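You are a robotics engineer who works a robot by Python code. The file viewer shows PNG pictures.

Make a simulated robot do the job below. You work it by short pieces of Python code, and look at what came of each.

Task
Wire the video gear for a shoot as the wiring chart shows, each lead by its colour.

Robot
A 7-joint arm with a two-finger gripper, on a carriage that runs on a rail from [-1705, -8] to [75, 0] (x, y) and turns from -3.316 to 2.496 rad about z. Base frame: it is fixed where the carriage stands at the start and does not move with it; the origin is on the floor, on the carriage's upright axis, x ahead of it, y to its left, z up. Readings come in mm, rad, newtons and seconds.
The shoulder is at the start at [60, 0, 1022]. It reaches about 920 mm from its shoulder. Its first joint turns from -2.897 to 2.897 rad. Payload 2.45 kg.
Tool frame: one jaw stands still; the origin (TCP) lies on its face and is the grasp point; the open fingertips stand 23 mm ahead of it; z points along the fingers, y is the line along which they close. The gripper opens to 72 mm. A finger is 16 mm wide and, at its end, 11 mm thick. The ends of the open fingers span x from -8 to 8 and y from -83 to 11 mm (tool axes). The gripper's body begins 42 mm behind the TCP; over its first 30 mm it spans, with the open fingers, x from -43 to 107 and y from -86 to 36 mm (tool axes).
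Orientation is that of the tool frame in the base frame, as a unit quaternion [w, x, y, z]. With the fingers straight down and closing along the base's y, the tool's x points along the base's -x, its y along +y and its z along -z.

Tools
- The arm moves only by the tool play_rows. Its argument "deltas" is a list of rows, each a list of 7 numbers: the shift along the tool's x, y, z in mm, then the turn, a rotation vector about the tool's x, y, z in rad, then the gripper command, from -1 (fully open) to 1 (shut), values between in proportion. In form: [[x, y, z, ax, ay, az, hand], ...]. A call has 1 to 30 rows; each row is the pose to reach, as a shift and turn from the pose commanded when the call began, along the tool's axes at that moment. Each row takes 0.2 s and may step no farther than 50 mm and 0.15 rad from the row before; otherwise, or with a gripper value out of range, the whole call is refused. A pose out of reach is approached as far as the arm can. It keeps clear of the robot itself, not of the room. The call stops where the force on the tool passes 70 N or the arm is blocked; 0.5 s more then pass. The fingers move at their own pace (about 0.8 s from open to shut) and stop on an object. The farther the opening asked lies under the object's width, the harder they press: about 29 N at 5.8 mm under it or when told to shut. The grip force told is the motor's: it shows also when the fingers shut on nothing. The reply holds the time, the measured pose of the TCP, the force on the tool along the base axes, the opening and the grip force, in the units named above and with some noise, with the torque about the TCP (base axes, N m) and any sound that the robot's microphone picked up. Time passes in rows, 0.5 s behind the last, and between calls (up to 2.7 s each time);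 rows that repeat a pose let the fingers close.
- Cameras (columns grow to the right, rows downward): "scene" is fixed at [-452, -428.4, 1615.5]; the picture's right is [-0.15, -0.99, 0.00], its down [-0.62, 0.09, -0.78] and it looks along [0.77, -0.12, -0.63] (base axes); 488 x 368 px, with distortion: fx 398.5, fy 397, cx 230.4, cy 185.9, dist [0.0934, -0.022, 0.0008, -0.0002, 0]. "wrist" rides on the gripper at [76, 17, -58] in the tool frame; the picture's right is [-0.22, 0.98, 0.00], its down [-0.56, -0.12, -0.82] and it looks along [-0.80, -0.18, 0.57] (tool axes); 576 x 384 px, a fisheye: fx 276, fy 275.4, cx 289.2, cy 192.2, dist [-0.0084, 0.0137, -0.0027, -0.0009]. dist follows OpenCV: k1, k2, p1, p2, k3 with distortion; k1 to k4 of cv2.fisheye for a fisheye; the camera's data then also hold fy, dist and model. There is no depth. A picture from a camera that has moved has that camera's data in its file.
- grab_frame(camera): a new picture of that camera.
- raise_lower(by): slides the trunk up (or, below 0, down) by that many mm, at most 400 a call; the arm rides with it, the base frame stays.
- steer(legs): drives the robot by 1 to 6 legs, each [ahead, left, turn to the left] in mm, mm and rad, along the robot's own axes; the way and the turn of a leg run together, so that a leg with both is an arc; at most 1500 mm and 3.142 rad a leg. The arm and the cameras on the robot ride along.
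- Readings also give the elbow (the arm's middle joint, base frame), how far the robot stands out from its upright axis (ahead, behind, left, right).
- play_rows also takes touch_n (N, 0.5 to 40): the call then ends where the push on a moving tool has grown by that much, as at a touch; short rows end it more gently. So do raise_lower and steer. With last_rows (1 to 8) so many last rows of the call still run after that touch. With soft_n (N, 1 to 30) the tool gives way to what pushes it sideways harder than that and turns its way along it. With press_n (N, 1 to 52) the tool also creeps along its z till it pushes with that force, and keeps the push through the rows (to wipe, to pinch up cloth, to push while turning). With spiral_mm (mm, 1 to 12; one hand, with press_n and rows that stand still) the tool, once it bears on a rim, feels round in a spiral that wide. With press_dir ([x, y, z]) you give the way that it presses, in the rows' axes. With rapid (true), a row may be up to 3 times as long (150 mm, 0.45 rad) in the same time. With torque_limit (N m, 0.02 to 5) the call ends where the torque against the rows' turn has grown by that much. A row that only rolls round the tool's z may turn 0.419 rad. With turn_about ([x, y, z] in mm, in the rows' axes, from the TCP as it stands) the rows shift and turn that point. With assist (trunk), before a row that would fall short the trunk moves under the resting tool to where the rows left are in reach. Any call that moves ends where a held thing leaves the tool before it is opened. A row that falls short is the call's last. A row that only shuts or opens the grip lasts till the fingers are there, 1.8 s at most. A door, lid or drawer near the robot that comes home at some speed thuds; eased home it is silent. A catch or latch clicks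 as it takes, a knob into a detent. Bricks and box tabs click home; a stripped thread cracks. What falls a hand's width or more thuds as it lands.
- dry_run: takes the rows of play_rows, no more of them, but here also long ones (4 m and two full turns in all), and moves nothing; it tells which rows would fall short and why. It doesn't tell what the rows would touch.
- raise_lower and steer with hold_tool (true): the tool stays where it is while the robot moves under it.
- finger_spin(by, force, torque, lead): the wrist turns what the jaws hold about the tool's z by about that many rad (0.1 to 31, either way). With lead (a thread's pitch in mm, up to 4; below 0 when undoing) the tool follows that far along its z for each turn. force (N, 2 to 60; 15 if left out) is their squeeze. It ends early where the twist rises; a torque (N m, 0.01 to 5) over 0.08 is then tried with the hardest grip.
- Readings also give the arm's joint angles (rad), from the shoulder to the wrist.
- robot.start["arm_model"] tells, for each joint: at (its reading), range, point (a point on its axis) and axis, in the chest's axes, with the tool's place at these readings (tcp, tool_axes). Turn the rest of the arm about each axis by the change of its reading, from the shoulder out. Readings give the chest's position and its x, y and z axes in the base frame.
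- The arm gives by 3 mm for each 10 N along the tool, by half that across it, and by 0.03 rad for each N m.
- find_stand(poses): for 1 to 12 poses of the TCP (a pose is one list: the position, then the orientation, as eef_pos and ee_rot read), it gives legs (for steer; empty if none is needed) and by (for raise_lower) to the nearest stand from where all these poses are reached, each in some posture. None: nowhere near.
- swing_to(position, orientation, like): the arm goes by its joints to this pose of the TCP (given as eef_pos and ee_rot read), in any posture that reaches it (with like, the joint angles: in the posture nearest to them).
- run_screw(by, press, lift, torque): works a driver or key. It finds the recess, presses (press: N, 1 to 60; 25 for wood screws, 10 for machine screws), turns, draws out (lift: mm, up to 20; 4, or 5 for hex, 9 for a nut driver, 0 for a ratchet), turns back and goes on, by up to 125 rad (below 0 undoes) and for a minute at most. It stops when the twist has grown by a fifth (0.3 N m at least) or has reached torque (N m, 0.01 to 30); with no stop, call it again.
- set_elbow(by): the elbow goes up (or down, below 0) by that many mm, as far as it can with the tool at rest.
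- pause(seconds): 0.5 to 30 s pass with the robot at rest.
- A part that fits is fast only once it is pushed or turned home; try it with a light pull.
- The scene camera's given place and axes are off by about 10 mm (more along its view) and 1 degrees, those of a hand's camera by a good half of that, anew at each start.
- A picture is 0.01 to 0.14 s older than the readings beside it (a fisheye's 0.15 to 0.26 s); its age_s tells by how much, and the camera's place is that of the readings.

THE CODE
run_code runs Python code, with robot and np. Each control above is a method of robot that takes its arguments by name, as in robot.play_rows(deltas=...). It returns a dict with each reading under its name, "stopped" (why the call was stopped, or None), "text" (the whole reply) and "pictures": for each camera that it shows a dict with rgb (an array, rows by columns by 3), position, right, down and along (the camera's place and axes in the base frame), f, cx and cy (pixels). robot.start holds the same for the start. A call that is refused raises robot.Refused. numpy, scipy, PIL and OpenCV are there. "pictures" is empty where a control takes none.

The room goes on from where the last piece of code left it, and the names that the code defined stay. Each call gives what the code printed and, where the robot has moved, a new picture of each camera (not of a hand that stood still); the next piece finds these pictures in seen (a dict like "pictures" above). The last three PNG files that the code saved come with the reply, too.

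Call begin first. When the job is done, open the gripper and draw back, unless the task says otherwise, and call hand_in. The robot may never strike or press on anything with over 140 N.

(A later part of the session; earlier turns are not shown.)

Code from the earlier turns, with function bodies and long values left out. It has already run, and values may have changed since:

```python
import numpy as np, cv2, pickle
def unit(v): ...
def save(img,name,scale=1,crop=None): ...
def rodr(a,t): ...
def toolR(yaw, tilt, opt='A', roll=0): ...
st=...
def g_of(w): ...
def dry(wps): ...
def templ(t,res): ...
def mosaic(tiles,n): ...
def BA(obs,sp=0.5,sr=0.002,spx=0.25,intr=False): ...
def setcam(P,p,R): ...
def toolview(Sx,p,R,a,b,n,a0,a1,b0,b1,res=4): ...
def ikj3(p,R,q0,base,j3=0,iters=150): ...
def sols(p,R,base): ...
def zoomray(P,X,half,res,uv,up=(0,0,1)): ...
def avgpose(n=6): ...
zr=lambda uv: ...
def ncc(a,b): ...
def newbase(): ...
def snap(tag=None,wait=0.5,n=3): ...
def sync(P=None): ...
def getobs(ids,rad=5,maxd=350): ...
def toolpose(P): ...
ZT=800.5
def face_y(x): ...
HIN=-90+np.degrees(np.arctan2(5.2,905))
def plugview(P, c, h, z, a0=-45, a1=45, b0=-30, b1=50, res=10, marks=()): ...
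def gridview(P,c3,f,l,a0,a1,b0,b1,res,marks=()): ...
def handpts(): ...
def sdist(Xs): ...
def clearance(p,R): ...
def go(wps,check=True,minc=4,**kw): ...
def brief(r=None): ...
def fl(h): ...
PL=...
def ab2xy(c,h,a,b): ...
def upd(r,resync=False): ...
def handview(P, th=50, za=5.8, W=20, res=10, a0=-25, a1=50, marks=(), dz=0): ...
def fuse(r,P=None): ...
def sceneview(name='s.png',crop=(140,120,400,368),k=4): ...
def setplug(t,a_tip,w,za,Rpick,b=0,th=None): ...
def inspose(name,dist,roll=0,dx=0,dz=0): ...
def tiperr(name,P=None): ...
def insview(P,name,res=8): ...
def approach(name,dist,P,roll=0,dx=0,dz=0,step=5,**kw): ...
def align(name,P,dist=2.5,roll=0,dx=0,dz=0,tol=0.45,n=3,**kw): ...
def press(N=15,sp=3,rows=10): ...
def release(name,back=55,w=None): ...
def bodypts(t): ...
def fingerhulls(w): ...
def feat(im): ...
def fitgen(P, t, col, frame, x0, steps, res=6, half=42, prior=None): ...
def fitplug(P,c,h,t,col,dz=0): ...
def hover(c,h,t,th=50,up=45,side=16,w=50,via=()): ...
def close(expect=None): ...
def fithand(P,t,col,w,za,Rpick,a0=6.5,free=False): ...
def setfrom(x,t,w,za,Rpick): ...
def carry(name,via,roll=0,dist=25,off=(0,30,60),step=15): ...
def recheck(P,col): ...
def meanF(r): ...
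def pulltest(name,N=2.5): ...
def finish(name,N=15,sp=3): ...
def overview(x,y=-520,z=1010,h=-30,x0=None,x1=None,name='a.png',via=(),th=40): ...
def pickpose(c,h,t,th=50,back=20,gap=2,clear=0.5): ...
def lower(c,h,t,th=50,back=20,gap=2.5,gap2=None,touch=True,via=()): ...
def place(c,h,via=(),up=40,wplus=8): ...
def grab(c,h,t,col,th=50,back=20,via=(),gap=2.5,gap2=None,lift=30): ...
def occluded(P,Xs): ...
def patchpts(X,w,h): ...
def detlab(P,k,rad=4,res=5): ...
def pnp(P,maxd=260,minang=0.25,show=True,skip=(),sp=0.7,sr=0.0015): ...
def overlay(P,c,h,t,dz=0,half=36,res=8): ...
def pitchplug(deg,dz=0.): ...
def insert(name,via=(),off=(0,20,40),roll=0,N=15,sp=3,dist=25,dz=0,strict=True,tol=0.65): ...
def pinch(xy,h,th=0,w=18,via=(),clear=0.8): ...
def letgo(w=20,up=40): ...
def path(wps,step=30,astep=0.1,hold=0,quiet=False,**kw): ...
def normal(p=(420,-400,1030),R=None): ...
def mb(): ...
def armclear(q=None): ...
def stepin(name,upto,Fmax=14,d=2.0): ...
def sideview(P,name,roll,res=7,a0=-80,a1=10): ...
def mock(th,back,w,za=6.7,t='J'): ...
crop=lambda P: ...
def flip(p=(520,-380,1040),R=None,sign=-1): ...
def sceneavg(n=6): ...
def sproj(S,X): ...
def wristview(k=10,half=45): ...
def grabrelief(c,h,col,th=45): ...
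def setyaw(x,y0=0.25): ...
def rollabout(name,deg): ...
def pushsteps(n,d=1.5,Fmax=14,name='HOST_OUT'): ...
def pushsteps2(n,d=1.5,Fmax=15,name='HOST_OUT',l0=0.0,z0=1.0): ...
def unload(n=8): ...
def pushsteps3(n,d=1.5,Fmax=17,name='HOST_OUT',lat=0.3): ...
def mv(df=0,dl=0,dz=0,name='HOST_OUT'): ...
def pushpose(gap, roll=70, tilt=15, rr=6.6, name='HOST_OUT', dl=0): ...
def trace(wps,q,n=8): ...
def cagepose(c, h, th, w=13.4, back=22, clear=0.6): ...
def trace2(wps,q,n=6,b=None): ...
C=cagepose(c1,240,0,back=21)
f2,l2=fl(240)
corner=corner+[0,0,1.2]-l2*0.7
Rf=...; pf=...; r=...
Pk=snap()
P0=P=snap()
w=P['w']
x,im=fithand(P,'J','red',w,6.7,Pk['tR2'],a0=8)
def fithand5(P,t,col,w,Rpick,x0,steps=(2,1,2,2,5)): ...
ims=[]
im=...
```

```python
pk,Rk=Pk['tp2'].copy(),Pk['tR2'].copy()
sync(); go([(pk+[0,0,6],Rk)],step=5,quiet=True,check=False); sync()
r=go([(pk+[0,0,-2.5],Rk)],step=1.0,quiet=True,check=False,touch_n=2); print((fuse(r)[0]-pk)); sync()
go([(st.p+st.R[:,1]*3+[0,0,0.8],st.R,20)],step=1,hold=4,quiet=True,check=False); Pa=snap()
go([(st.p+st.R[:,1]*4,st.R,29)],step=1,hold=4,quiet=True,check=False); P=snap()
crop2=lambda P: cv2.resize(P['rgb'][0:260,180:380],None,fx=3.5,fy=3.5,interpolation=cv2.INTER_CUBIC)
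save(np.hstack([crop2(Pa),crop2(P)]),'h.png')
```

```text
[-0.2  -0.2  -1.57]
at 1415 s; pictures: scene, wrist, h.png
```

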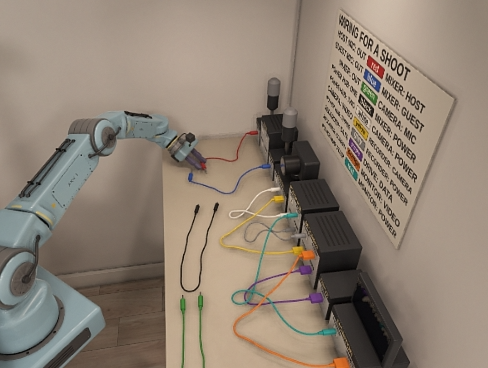

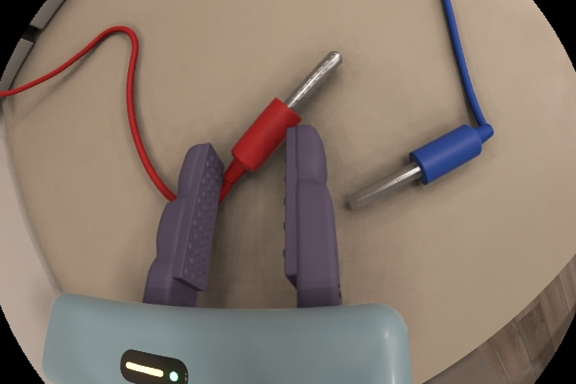

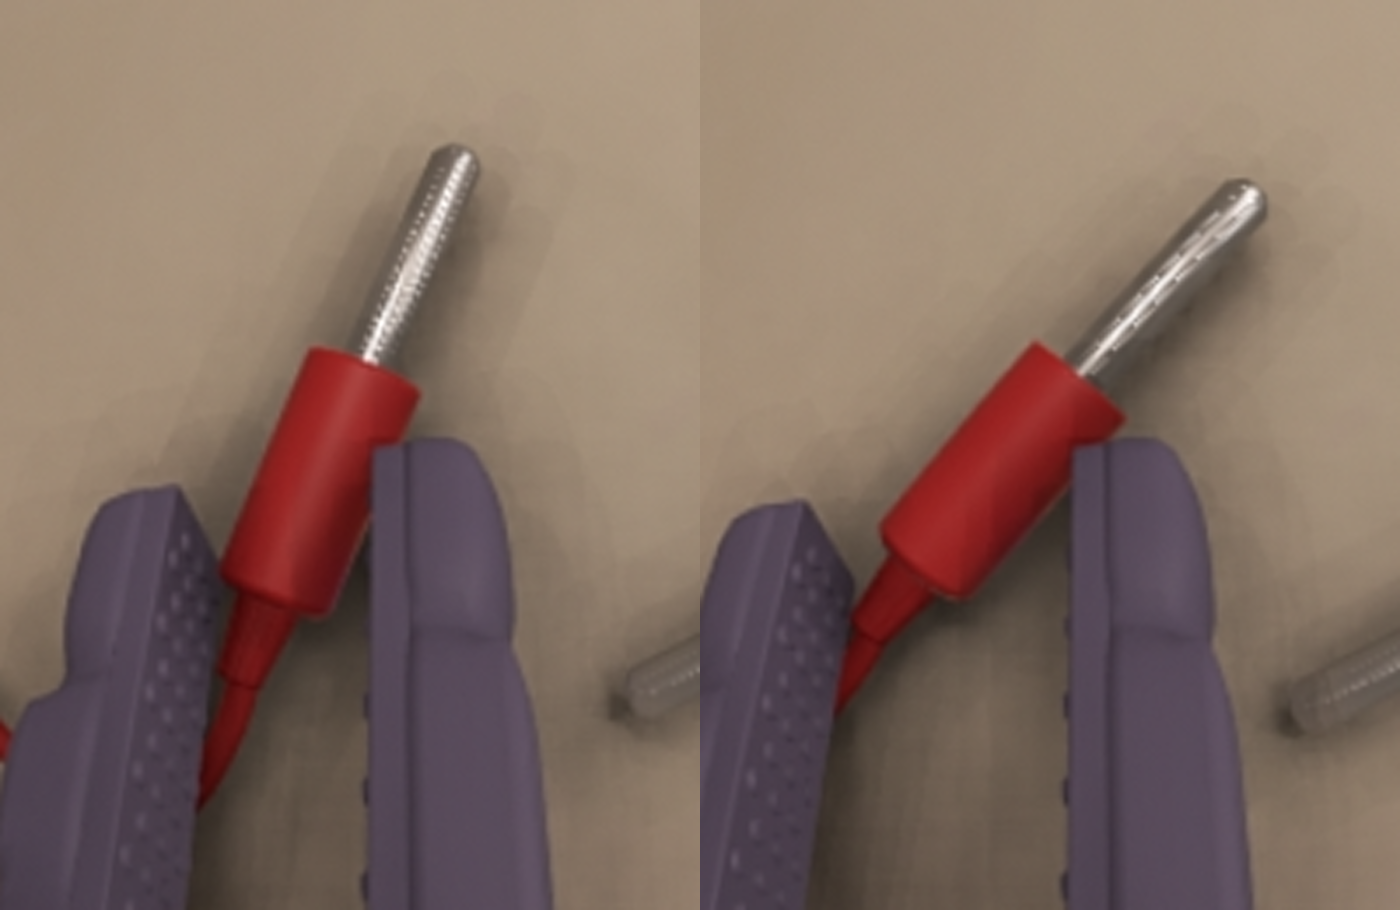

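```python
cor=P['tp2']+P['tR2']@np.array([-8,0,23.]); f2,l2=fl(240)
c,h,im=fitplug(P,cor[:2]+f2[:2]*12+l2[:2]*5,195,'J','red')
d=np.r_[c,ZT]-cor; print('centre rel. low corner',d@f2,d@l2,'corner z',cor[2])
save(np.hstack([cv2.resize(im,(700,700)),cv2.resize(gridview(P,np.r_[cor[:2],ZT+6.7],f2,l2,-35,55,-45,45,8),(700,700))]),'a.png')
```

```text
fit red [ 668.88 -489.26  190.9 ] q 0.98
centre rel. low corner 9.597342113100279 8.23628292391592 corner z 799.7275978978809
at 1415 s; pictures: a.png
```

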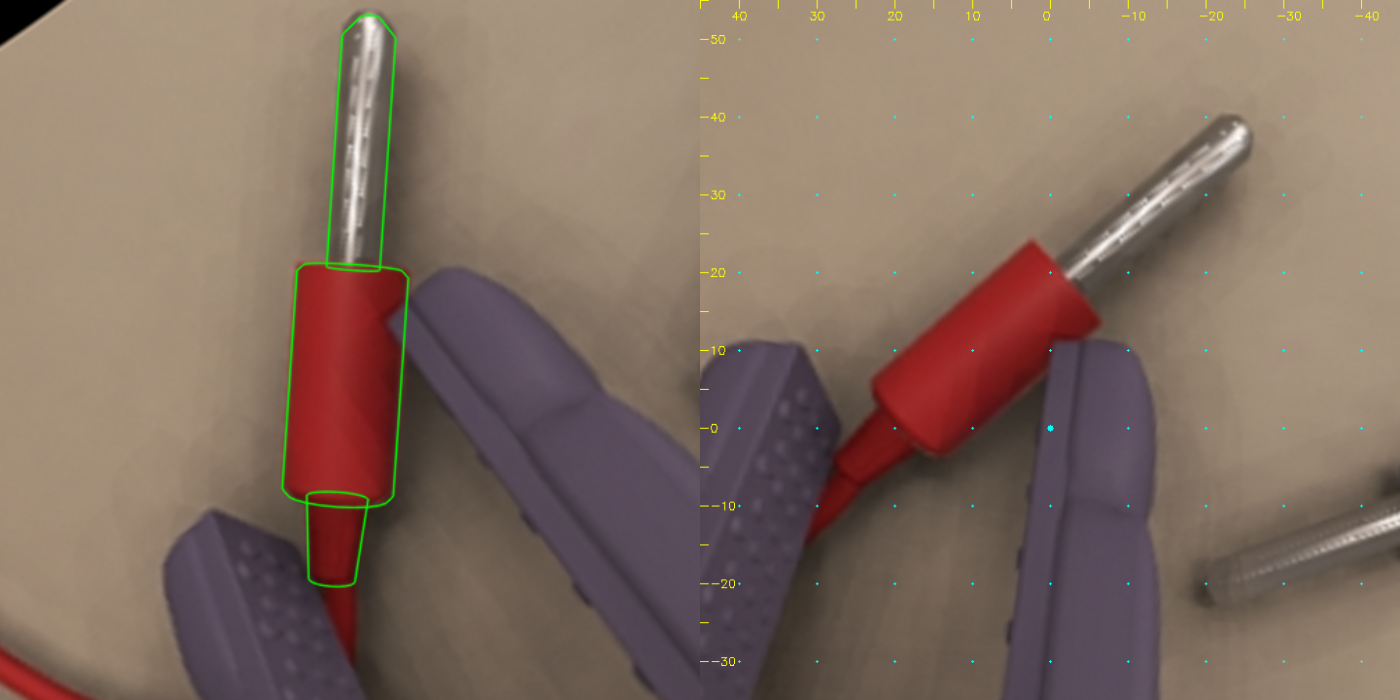

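```python
sync(); 
for w_ in (25,21,17.5,14):
    path([(st.p,st.R,g_of(w_))],hold=2,quiet=True)
close(12.6); Pk=snap(); print((Pk['tp2']+Pk['tR2']@np.array([-8,0,23.]))[2]); sync(); go([(st.p+[0,0,30],st.R)],step=6,quiet=True,check=False)
P0=P=snap(); w=P['w']; x,im=fithand(P,'J','red',w,6.7,Pk['tR2'],a0=6); setfrom(x,'J',w,6.7,Pk['tR2']); st.pl['col']='red'
x5,im5=fithand5(P,'J','red',w,Pk['tR2'],[x[0],0,0,7.5,3])
save(np.hstack([cv2.resize(im,(600,600)),cv2.resize(im5,(600,600)),cv2.resize(handview(P,th=53,za=6.7,W=w,a0=-25,a1=55),(375,600),interpolation=cv2.INTER_AREA)]),'h.png')
```

```text
closed w 7.2 28.8 F [1.0, -0.3, 1.1]
Traceback (most recent call last):
  File "code156", line 4, in <module>
    close(12.6); Pk=snap(); print((Pk['tp2']+Pk['tR2']@np.array([-8,0,23.]))[2]); sync(); go([(st.p+[0,0,30],st.R)],step=6,quiet=True,check=False)
    ~~~~~^^^^^^
  File "code41", line 4, in close
    if expect and abs(r['gripper_width']-expect)>2.5: raise RuntimeError('grip width')
                                                      ^^^^^^^^^^^^^^^^^^^^^^^^^^^^^^^^
RuntimeError: grip width
at 1421 s; pictures: scene, wrist
```

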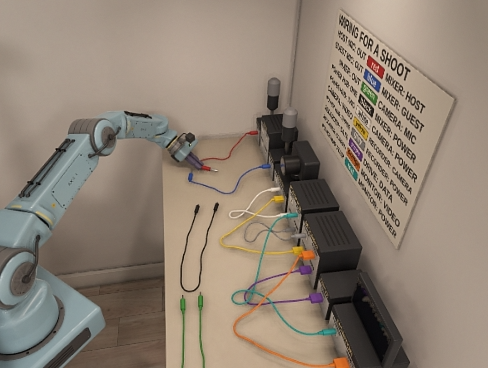

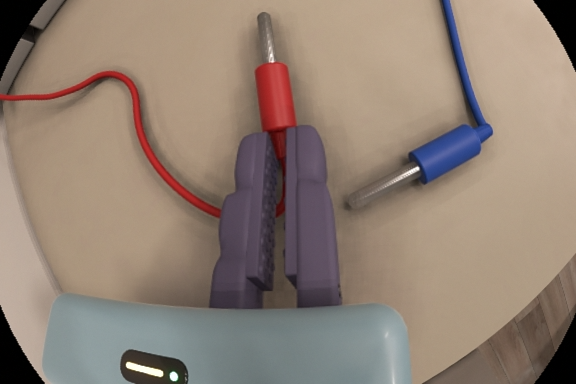

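```python
Pk=snap(); print((Pk['tp2']+Pk['tR2']@np.array([-8,0,23.]))[2]); sync(); go([(st.p+[0,0,30],st.R)],step=6,quiet=True,check=False)
P0=P=snap(); w=P['w']; x,im=fithand(P,'J','red',w,6.7,Pk['tR2'],a0=23); setfrom(x,'J',w,6.7,Pk['tR2']); st.pl['col']='red'
x5,im5=fithand5(P,'J','red',w,Pk['tR2'],[x[0],x[1],x[2],7.5,2])
save(np.hstack([cv2.resize(im,(600,600)),cv2.resize(im5,(600,600)),cv2.resize(handview(P,th=53,za=6.7,W=w,a0=-5,a1=75),(375,600),interpolation=cv2.INTER_AREA)]),'h.png')
```

```text
800.5552306140178
in hand a,b,yaw [23.63 -1.04  0.59] q 0.99
plug tilt 52.83018378180935 tip [37.96 -2.68 72.52]
a,b,yaw,z,pitch [23.64 -1.02 -0.11  6.51  2.85] q 0.99
at 1423 s; pictures: scene, wrist, h.png
```

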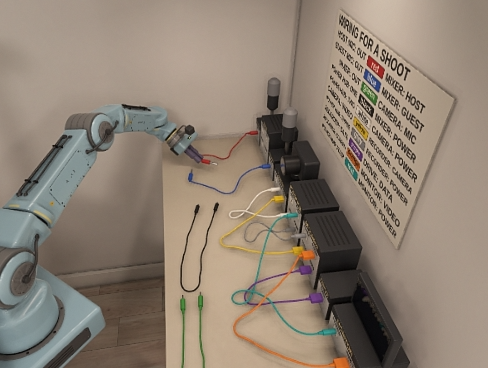

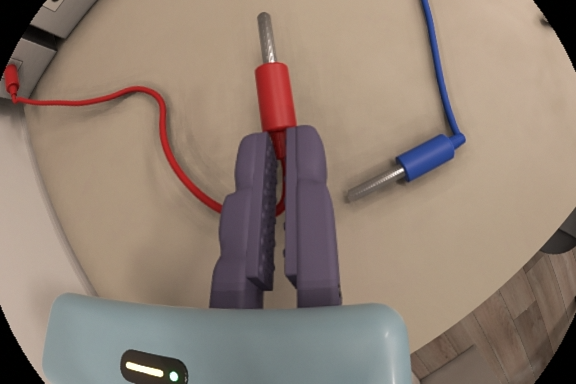

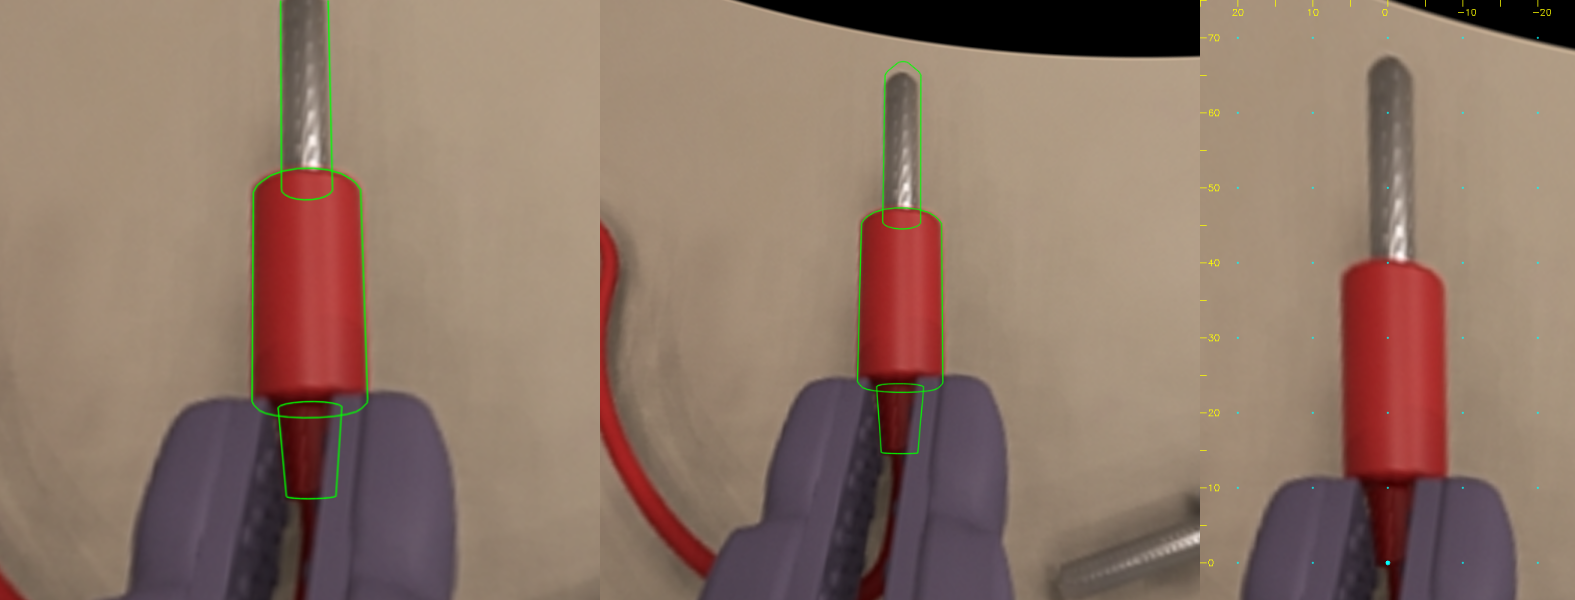

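```python
for roll in (35,40,45,50):
    p,R=inspose('MIX_HOST',-35,roll); W=p-R[:,2]*181.6; hd=np.hypot(W[0]-71.6,W[1]-0.8); print(roll,W.round(),hd.round(1),np.hypot(hd-60,W[2]-986).round(1),clearance(*inspose('MIX_HOST',-30,roll)))
f,l=fl(HIN); RL=45
sync(); P=carry('MIX_HOST',[(st.p+[0,0,35],st.R)],roll=RL,dist=20,off=(-5,25,30),step=8)
x2,im=recheck(P,'red'); print(st.r['joint angles'],st.r['elbow']); save(np.hstack([insview(P,'MIX_HOST',6),sideview(P,'MIX_HOST',RL,res=6,a0=-85,a1=10)]),'a.png')
```

```text
35 [ 659. -521.  938.] 785.6 727.2 (24.6, 'motor', 'table')
40 [ 651. -521.  932.] 779.4 721.4 (22.0, 'motor', 'table')
45 [ 643. -521.  924.] 773.7 716.3 (19.5, 'motor', 'table')
50 [ 636. -521.  916.] 768.5 711.9 (17.2, 'motor', 'table')
t 1430.2 pos [721.2, -611.7, 847.4] F [0.0, 0.2, 0.9] M [0.04, 0.0, -0.02] w 7.2 28.7 stop None
   clr (19.5, 'motor', 'table') arm (76.8, 7, 'table') q [-0.215, 1.255, -0.363, 0.986, -1.976, 0.253, 0.11]
pnp 1 shift [-0.07  0.15 -1.4 ] [0.02 0.02 0.  ] res px 0.02
tip err (array([-19.93,  -0.25,  -0.33]), array([ 0.03, -0.17]))
in hand a,b,yaw [23.82 -1.08 -0.06] q 0.99
[-0.215, 1.253, -0.361, 0.986, -1.976, 0.255, 0.112] [453.2, -253.3, 1083.3]
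at 1431 s; pictures: scene, wrist, a.png
```

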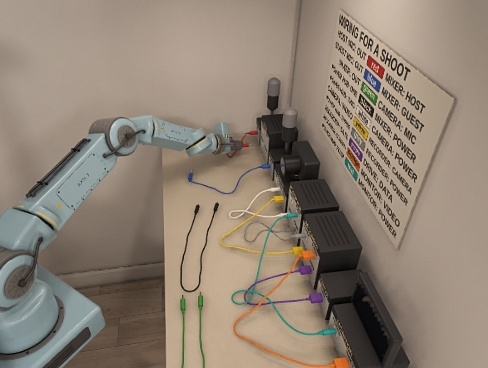

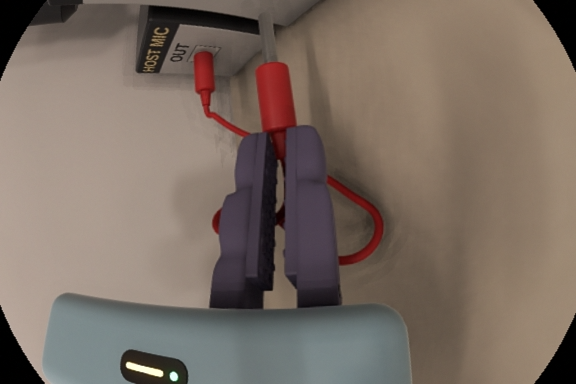

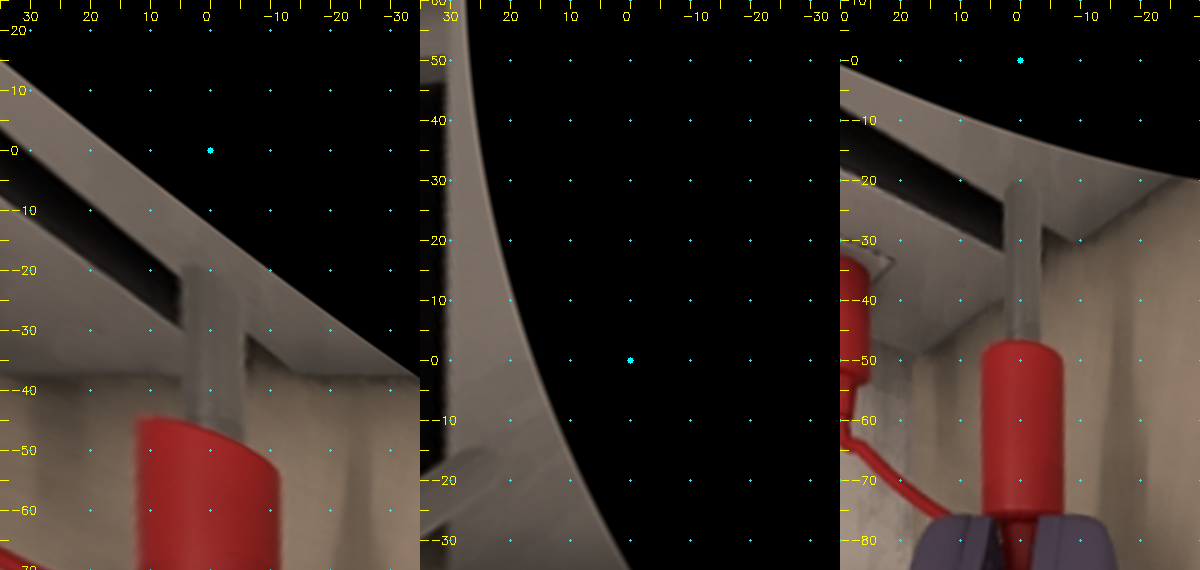

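```python
P=align('MIX_HOST',P,dist=3,roll=RL,n=3,tol=0.6)
save(np.hstack([insview(P,'MIX_HOST',6),sideview(P,'MIX_HOST',RL,res=6,a0=-85,a1=10)]),'a.png'); save(P['rgb'],'w.png',4,(160,0,400,140))
```

```text
align [-4.2  -0.15 -0.51] [ 0.07 -0.05]
at 1433 s; pictures: scene, wrist, a.png, w.png
```

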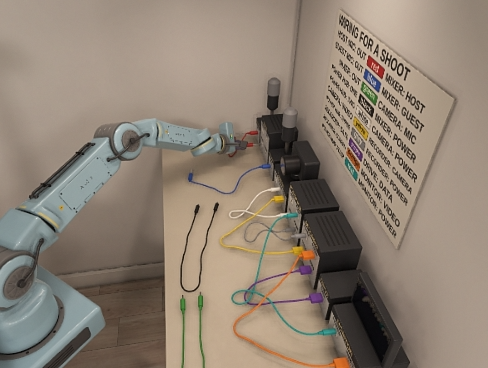

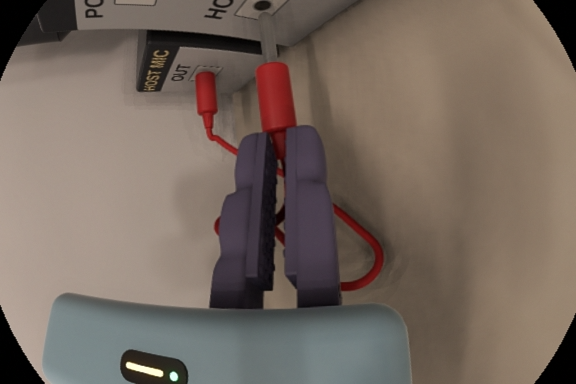

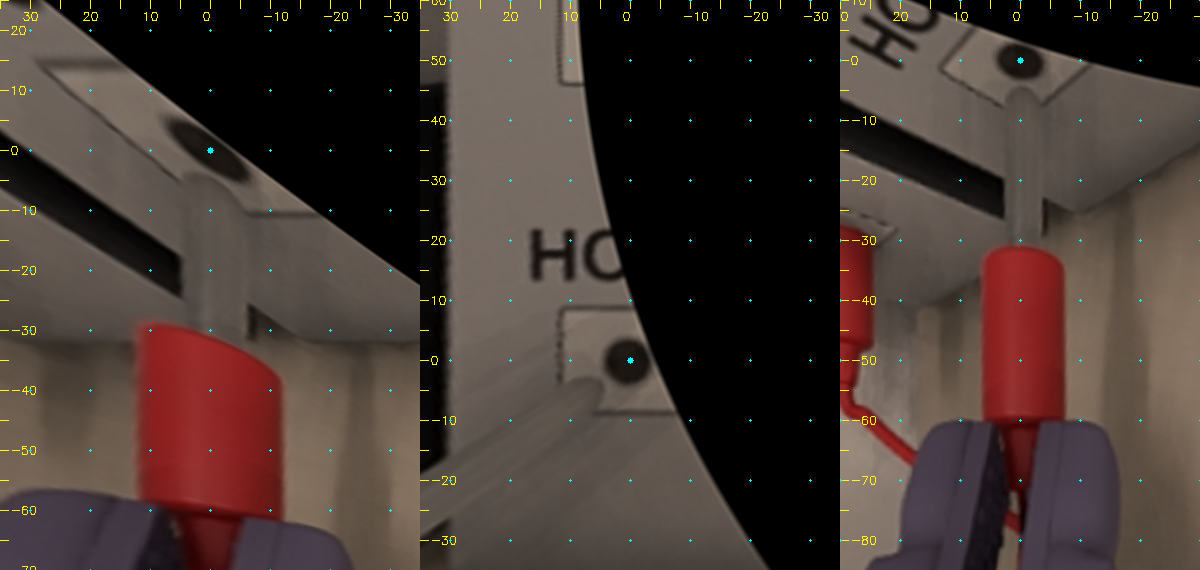

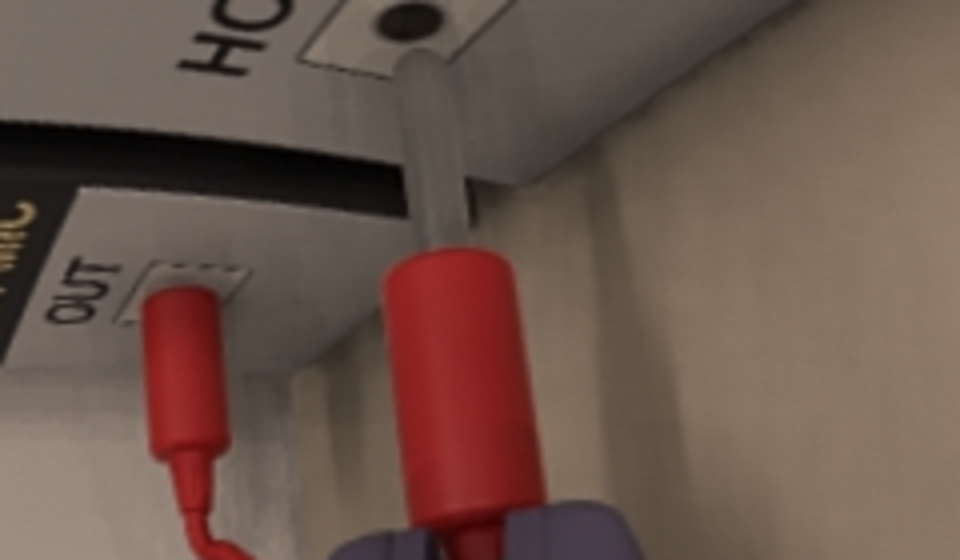

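```python
def slidein(name,d=2.0,Fmax=18,first=4.0):
    F=np.zeros(3)
    for i in range(30):
        e,a=tiperr(name); Fa=-F@f
        if e[0]<8 and Fa>first: print('meets the rim?'); break
        dl=float(np.clip(0.15*(F@l),-0.5,0.5)) if abs(F@l)>0.7 else 0; dz=float(np.clip(0.15*F[2],-0.5,0.5)) if abs(F[2])>0.7 else 0
        r=mv(d if e[0]>5 or e[0]<-4 else 1.5,dl,dz,name); F=meanF(r)
        if 'heard' in r['text']: return True
        if np.linalg.norm(F)>Fmax or r['joint angles'][3]<0.25: break
    return False
ok=slidein('MIX_HOST')
P=snap(); save(sideview(P,'MIX_HOST',RL,res=8,a0=-70,a1=15),'a.png')
```

```text
[-0.79 -1.11 -0.02] [ 0.04 -0.04] cmd [-1.5 -0.   0. ] F [ 0.02 -0.11  0.37] j4 0.902 1062.1 989.0 (75.7, 7, 'table')
[ 0.52 -1.13  0.88] [ 0.06 -0.02] cmd [ 0. -0.  0.] F [ 0.01 -0.02 -0.22] j4 0.895 1066.6 989.0 (76.3, 7, 'table')
[ 2.39 -0.61  1.17] [ 0.07 -0.05] cmd [ 1.5 -0.   0. ] F [-0.15  0.29  0.06] j4 0.881 1065.7 989.0 (76.9, 7, 'table')
[ 3.34 -0.99  1.06] [ 0.06 -0.08] cmd [ 3. -0.  0.] F [ 0.49 -0.5   0.35] j4 0.878 1065.7 989.0 (76.3, 7, 'table')
[ 5.62 -1.38  0.99] [ 0.   -0.07] cmd [ 4.5 -0.   0. ] F [-0.02  0.14  0.15] j4 0.867 1062.6 989.0 (76.3, 7, 'table')
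[ 7.02 -0.3   0.93] [-0.07 -0.08] cmd [ 6.5 -0.   0. ] F [ 0.32 -0.63  0.42] j4 0.853 1060.9 989.0 (76.1, 7, 'table')
[ 9.1  -0.77  0.63] [-0.   -0.02] cmd [ 8.5 -0.   0. ] F [ 0.26 -0.29  0.66] j4 0.845 1059.7 989.0 (75.9, 7, 'table')
[10.66 -0.75  0.74] [ 0.04 -0.08] cmd [10.5 -0.   0. ] F [0.52 0.   0.53] j4 0.836 1057.7 989.0 (76.4, 7, 'table')
[12.17 -0.9   0.54] [ 0.17 -0.16] cmd [12.5 -0.   0. ] F [ 2.15 -0.31 -0.6 ] j4 0.827 1058.7 989.0 (76.6, 7, 'table')
[13.49 -0.37  1.68] [ 0.17 -0.18] cmd [14.5 -0.   0. ] F [ 4.37 -0.58 -0.05] j4 0.815 1057.3 989.0 (77.9, 7, 'table')
[15.32  0.38  1.19] [ 0.22 -0.18] cmd [16.5 -0.   0. ] F [ 3.05 -0.5  -0.5 ] j4 0.799 1051.1 989.0 (77.0, 7, 'table')
[18.26 -0.25  1.38] [ 0.12 -0.03] cmd [18.5 -0.   0. ] F [2.5  0.2  0.12] j4 0.787 1051.5 989.1 (76.7, 7, 'table')
[18.46  0.23  0.24] [ 0.32 -0.05] cmd [20.5 -0.   0. ] F [5.18 0.54 0.86] j4 0.784 1051.9 989.0 (75.7, 7, 'table')
[19.56  0.8   0.75] [ 0.19 -0.06] cmd [22.5  -0.    0.13] F [ 8.6  -1.36  0.63] j4 0.768 1047.2 989.0 (76.5, 7, 'table')
[21.12  1.13  0.56] [ 0.13 -0.01] cmd [24.5  -0.2   0.13] F [11.4  -0.96  0.12] j4 0.757 1046.4 988.8 (76.0, 7, 'table')
[23.64  0.27  0.72] [ 0.18 -0.03] cmd [26.5  -0.35  0.13] F [ 9.84 -0.29 -0.07] j4 0.745 1041.9 988.7 (76.2, 7, 'table')
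[25.93  0.5   1.07] [0.21 0.  ] cmd [28.5  -0.35  0.13] F [ 9.41 -0.52 -0.15] j4 0.728 1042.7 988.7 (76.6, 7, 'table')
[27.28  0.94  1.38] [ 0.22 -0.03] cmd [30.5  -0.35  0.13] F [9.41 0.07 0.02] j4 0.716 1040.1 988.7 (76.6, 7, 'table')
[30.09 -0.31  1.16] [ 0.02 -0.03] cmd [32.5  -0.35  0.13] F [ 9.53 -1.33 -0.16] j4 0.7 1037.5 988.7 (76.8, 7, 'table')
[31.01  0.05  0.43] [ 0.08 -0.12] cmd [34.5  -0.55  0.13] F [10.64 -0.53 -0.19] j4 0.688 1035.3 988.7 (76.2, 7, 'table')
t 1455.3 pos [721.3, -660.6, 848.0] F [-0.8, 10.6, 0.0] M [0.11, 0.01, 0.14] w 6.7 28.4 stop None
   > mean force: [-0.59, 10.64, -0.19]
   > heard: snap
at 1456 s; pictures: scene, wrist, a.png
```

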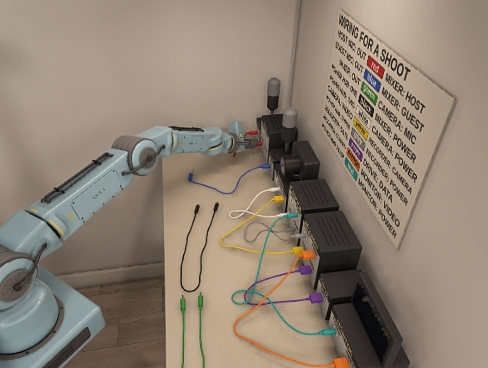

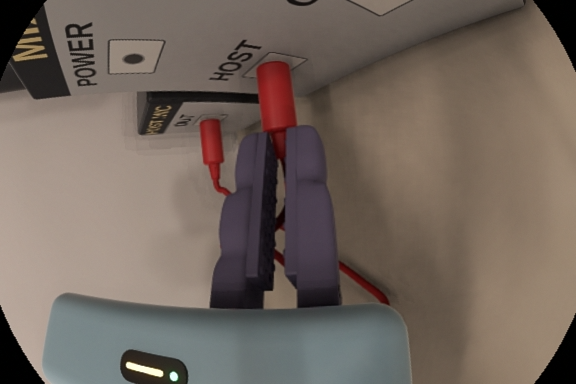

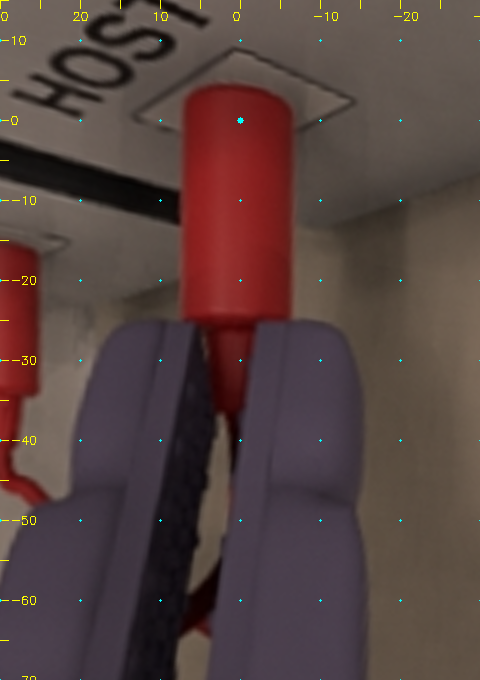

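```python
r=mv(-3,0.3,0,'MIX_HOST')
if pulltest('MIX_HOST'): release('MIX_HOST')
P=snap(); save(P['rgb'],'w.png',2)
```

```text
[30.23  0.46  2.06] [0.1  0.18] cmd [31.5  -0.25  0.13] F [ 2.42  0.85 -0.08] j4 0.696 1037.6 988.7 (76.8, 7, 'table')
pull 2.8 N depth 30.2 -> 30.4
t 1466.2 pos [694.5, -616.4, 883.2] F [0.6, -0.1, 0.8] M [-0.02, 0.0, 0.01] w 16.9 0.0 stop None
   clr (20.4, 'motor', 'table') arm (111.9, 7, 'table') q [-0.168, 1.136, -0.288, 1.122, -2.229, 0.293, 0.255]
at 1467 s; pictures: scene, wrist, w.png
```

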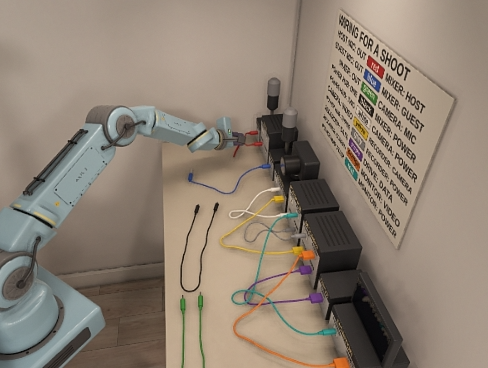

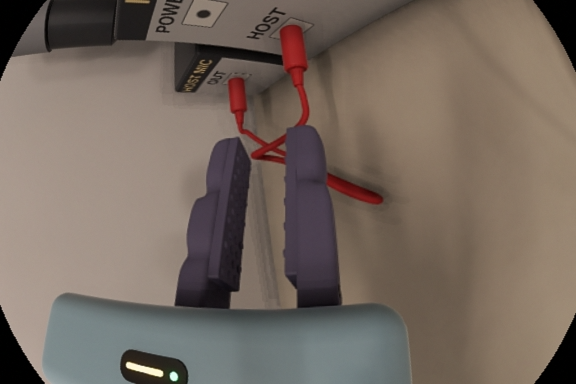

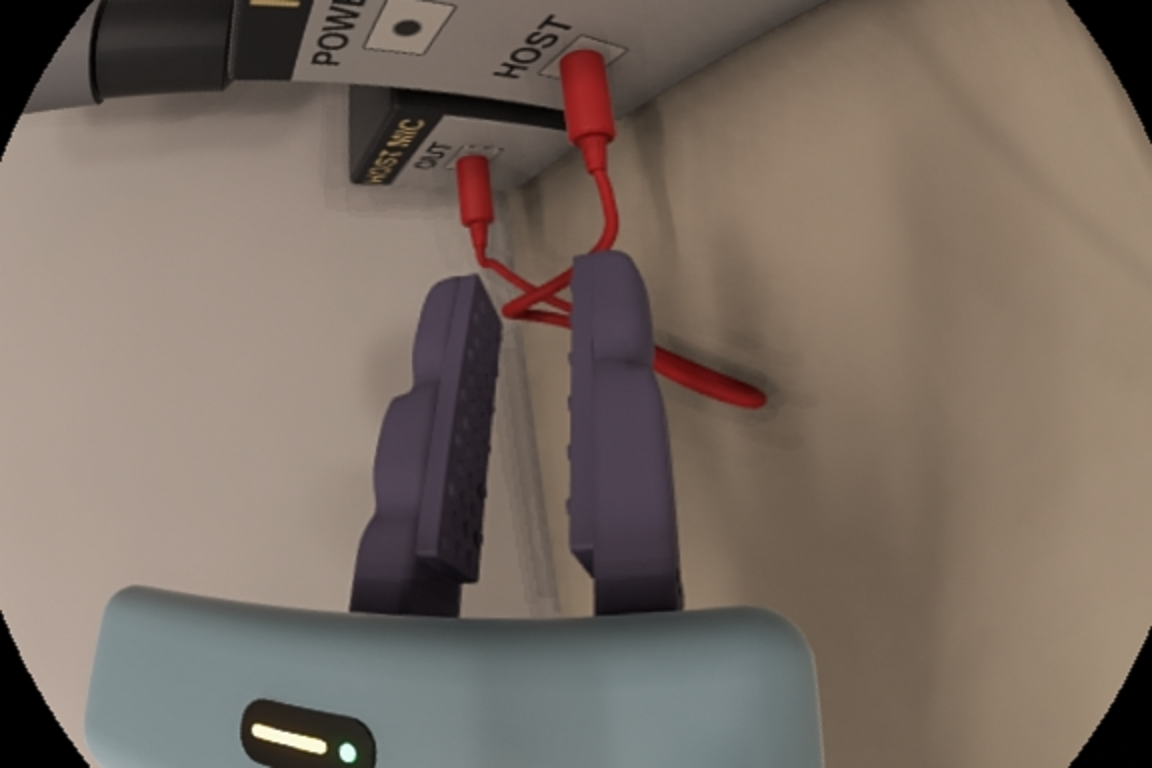

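```python
sync(); go([(st.p+[-40,60,70],st.R)],step=12)
def plan(c,h,t,name,th,back,roll,via,b=None):
    keep=dict(st.pl); mock(th,back,PL[t]['W']-1,PL[t]['H']/2,t); b=b or mb()
    A=pickpose(c,h,t,th,back); E=inspose(name,25,roll); F_=inspose(name,-PL[t]['pin']-4,roll); W=F_[0]-F_[1][:,2]*181.6; hd=np.hypot(W[0]-b[0],W[1]-b[1])
    print('reach',np.hypot(hd-60,W[2]-b[2]).round(1),'clr',clearance(*inspose(name,-PL[t]['pin'],roll)))
    wps=[A,(A[0]+[0,0,via],A[1]),(E[0]+[0,20,40],E[1]),E,F_]
    for s_ in sols(*A,b):
        print('start',np.round(s_,2)); trace2(wps,s_,10,b)
    st.pl=keep
for roll in (15,30): plan([615,-440],-10,'J','MIX_GUEST',53,22,roll,60)
```

```text
t 1469.4 pos [654.0, -557.2, 951.4] F [-0.3, 0.4, 0.5] M [-0.03, 0.03, 0.03] w 16.9 0.0 stop None
   clr (62.0, 'motor', 'table') arm (180.8, 7, 'table') q [-0.204, 0.866, -0.234, 1.482, -2.421, 0.414, 0.332]
plug tilt 53.0 tip [28.52 -6.2  60.34]
reach 717.6 clr (18.8, 'camera', 'mixer')
start [0.11 0.89 0.   1.84 1.96 0.75 0.24]
   True [0.11 0.77 0.   1.85 1.84 0.68 0.42] (18.9, 'motor', 'table')
   True [-0.07  1.08  0.    1.09 -1.5   0.66 -1.25] (70.8, 'motor', 'table')
   True [-0.05  1.17  0.    1.   -1.51  0.63 -1.24] (34.6, 'motor', 'table')
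   True [ 0.02  1.33  0.    0.64 -1.21  0.67 -1.65] (15.7, 'camera', 'mixer')
start [ 0.11  0.89  0.    1.83 -0.79 -0.75 -2.52]
   True [ 0.11  0.77  0.    1.85 -0.95 -0.68 -2.37] (18.9, 'motor', 'table')
   True [-0.07  1.08  0.    1.09  1.98 -0.66  2.23] (70.8, 'motor', 'table')
   True [-0.05  1.17  0.    1.    1.96 -0.63  2.23] (34.6, 'motor', 'table')
   True [ 0.02  1.33  0.    0.64  2.28 -0.66  1.84] (15.7, 'camera', 'mixer')
plug tilt 53.0 tip [28.52 -6.2  60.34]
reach 697.7 clr (25.3, 'motor', 'table')
start [0.11 0.89 0.   1.84 1.96 0.75 0.24]
   True [0.11 0.77 0.   1.85 1.84 0.68 0.42] (18.9, 'motor', 'table')
   True [-0.04  1.04  0.    1.23 -1.89  0.5  -0.58] (62.1, 'motor', 'table')
   True [-0.02  1.14  0.    1.14 -1.94  0.48 -0.54] (25.3, 'motor', 'table')
   True [ 0.05  1.26  0.    0.85 -1.54  0.41 -0.97] (25.3, 'motor', 'table')
start [ 0.11  0.89  0.    1.83 -0.79 -0.75 -2.52]
   True [ 0.11  0.77  0.    1.85 -0.95 -0.68 -2.37] (18.9, 'motor', 'table')
   True [-0.04  1.04  0.    1.23  1.5  -0.5   2.81] (62.1, 'motor', 'table')
   True [-0.02  1.14  0.    1.14  1.45 -0.48  2.85] (25.3, 'motor', 'table')
   True [ 0.05  1.26  0.    0.85  1.81 -0.41  2.38] (25.3, 'motor', 'table')
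at 1469 s; pictures: scene, wrist
```

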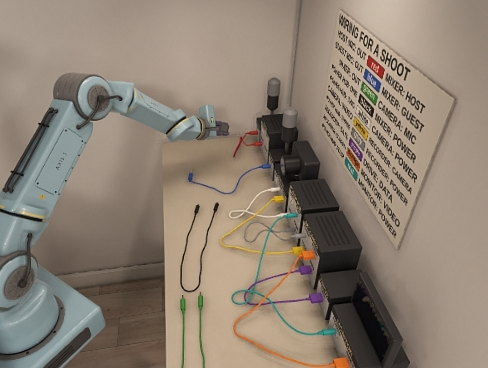

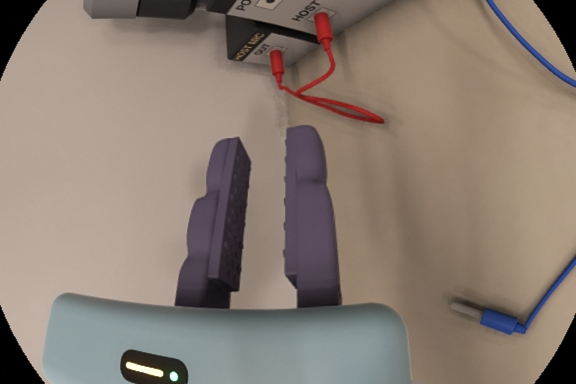

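```python
sync(); VIA=(np.array([630,-470,890.]),toolR(-50,45,'B'))
go([VIA+(50,)],step=12); print(st.r['elbow'])
c=np.array([615,-440.]);h=-10
P=hover(c,h,'J',th=52); c,h,im=fitplug(P,c,h,'J','blue'); print(st.r['elbow'])
save(np.hstack([cv2.resize(im,(600,600)),cv2.resize(plugview(P,c,h,ZT+6.7,-50,50,-50,50,6),(600,600))]),'a.png')
```

```text
t 1472.5 pos [630.1, -468.6, 889.8] F [0.2, -0.5, 0.7] M [0.04, -0.02, 0.01] w 50.0 0.0 stop None
   clr (90.2, 'motor', 'table') arm (171.9, 7, 'table') q [-0.185, 0.784, -0.138, 1.689, -2.442, 0.138, -0.543]
[377.3, -210.6, 1248.1]
t 1475.1 pos [590.5, -461.0, 866.5] F [0.6, 0.2, -0.6] M [0.0, 0.0, 0.01] w 50.0 0.1 stop None
   clr (59.2, 'motor', 'table') arm (129.2, 7, 'table') q [0.71, 1.051, 0.906, 1.799, -2.88, 0.147, -1.319]
fit blue [ 616.96 -440.87   -9.65] q 0.99
[185.4, -398.4, 1168.9]
at 1476 s; pictures: scene, wrist, a.png
```

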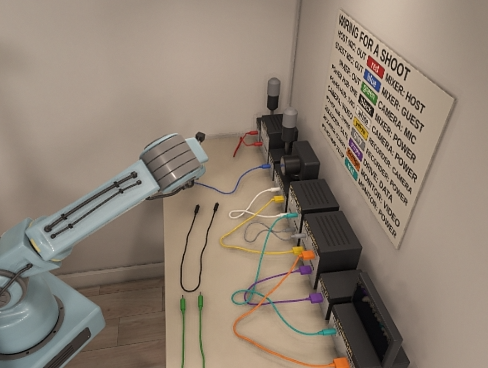

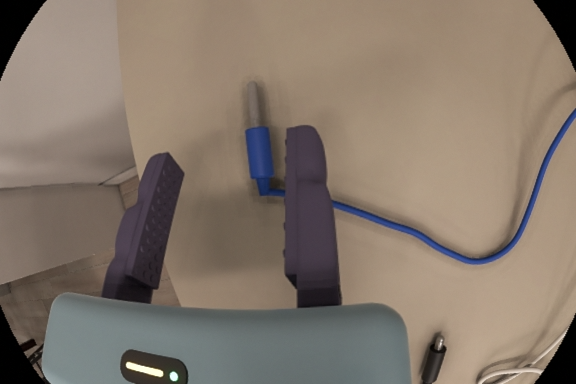

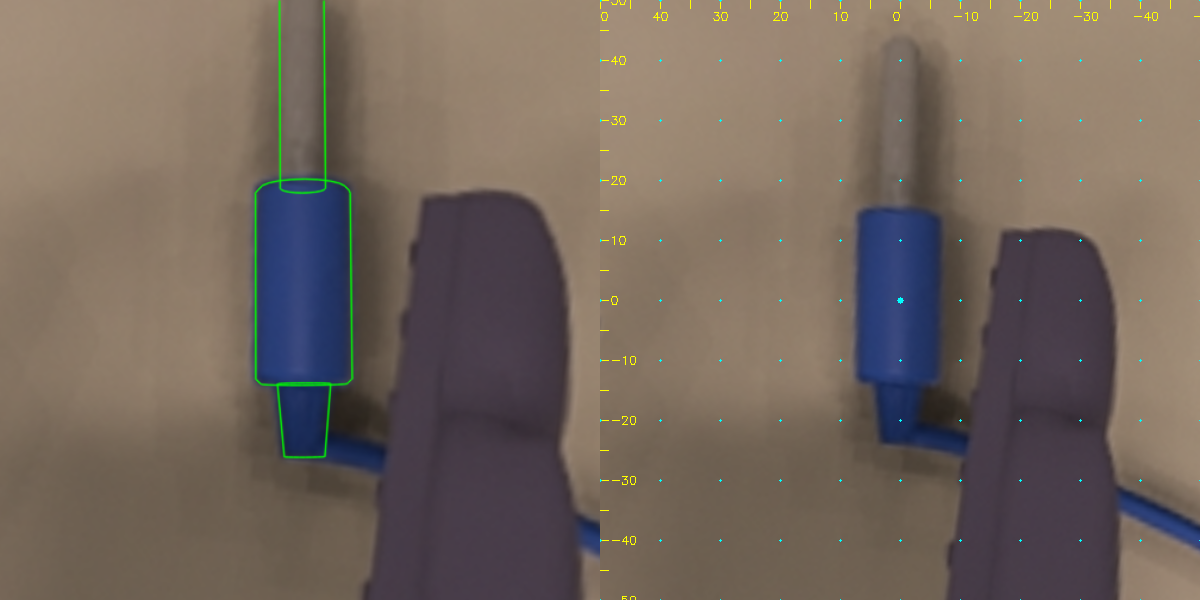

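```python
P0=grab(c,h,'J','blue',th=52,back=21,gap=3,gap2=4); print(st.r['joint angles'],st.r['elbow'])
```

```text
touch True corner z 799.87 err a,b,z [-0.1  -0.24 -0.71] F [0.3, 0.6, -0.6] w 20.0 (82.8, 7, 'table')
closed w 12.4 28.7 F [-0.6, 0.0, 0.7]
in hand a,b,yaw [ 7.38 -0.2   0.6 ] q 0.99
plug tilt 52.29643269779222 tip [28.48 -6.12 59.24]
[0.756, 1.159, 1.03, 1.826, -2.515, 0.272, -1.85] [173.7, -413.9, 1132.9]
at 1486 s; pictures: scene, wrist, h.png
```

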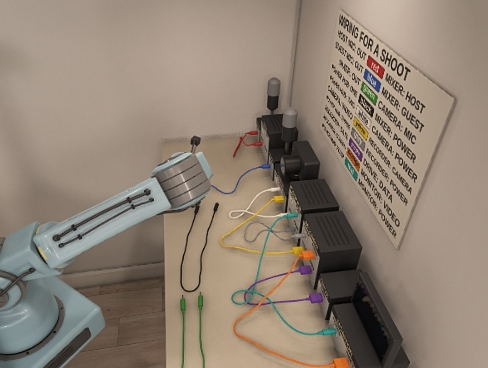

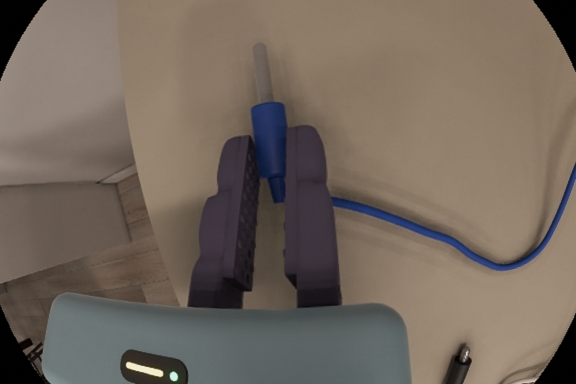

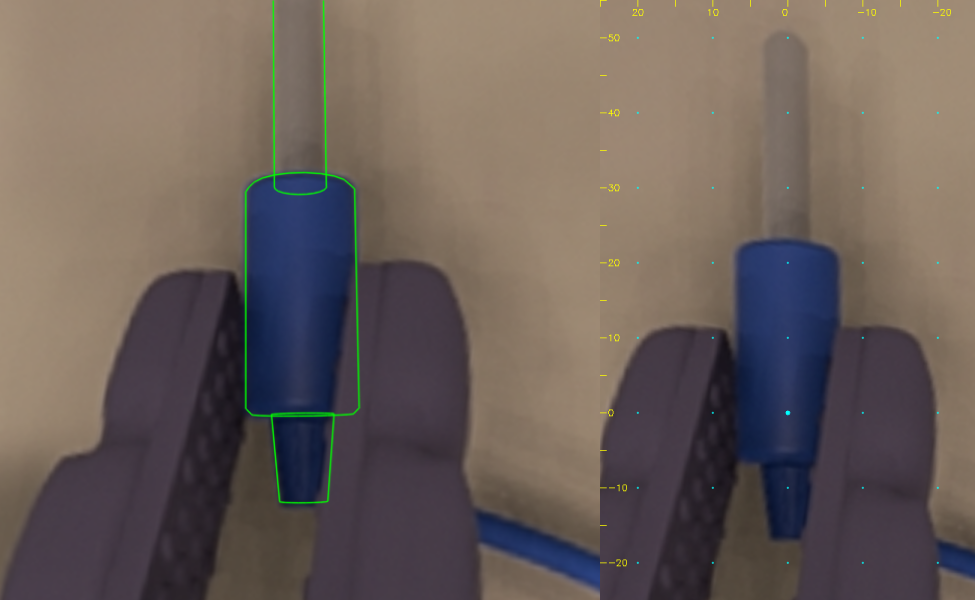

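```python
sync(); go([(st.p+[0,0,30],st.R),(VIA[0]+[0,-20,0],toolR(-55,47,'B'))],step=10); print(st.r['elbow'])
r=upd(robot.set_elbow(by=100),True); print(r['joint angles'],r['elbow'])
RL=28; P=carry('MIX_GUEST',[],roll=RL,dist=20,off=(-5,25,30),step=8)
x2,im=recheck(P,'blue'); print(st.r['joint angles'],st.r['elbow'])
P=align('MIX_GUEST',P,dist=3,roll=RL,n=3,tol=0.6)
save(np.hstack([insview(P,'MIX_GUEST',6),sideview(P,'MIX_GUEST',RL,res=6,a0=-85,a1=10)]),'a.png')
```

```text
t 1489.0 pos [630.5, -489.2, 890.2] F [-0.5, 0.5, 0.0] M [0.01, -0.02, -0.02] w 12.4 29.1 stop None
   clr (52.7, 'motor', 'table') arm (166.3, 7, 'table') q [0.459, 1.026, 0.909, 1.637, -2.243, 0.922, -1.672]
[272.1, -363.8, 1177.0]
[0.152, 0.845, 0.365, 1.637, -2.051, 0.508, -1.309] [330.2, -286.0, 1231.8]
t 1496.1 pos [659.0, -626.8, 848.8] F [-0.4, 0.3, -0.3] M [-0.02, 0.03, 0.06] w 12.4 29.0 stop None
   clr (27.3, 'motor', 'table') arm (98.9, 7, 'table') q [0.178, 1.178, 0.407, 1.108, -2.098, 0.71, -0.848]
pnp 4 shift [-0.01  0.72  0.02] [0.03 0.03 0.06] res px 0.1
tip err (array([-20.56,  -1.09,   0.82]), array([ 0.16, -0.06]))
in hand a,b,yaw [ 7.47 -0.22  0.89] q 1.0
[0.178, 1.178, 0.407, 1.108, -2.098, 0.71, -0.85] [360.5, -341.4, 1111.4]
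align [-2.62 -0.61 -0.02] [-0.4 -0. ]
align [-3.71  0.88 -0.32] [ 0.19 -0.14]
align [-3.42  0.37  0.22] [ 0.19 -0.04]
at 1502 s; pictures: scene, wrist, a.png
```

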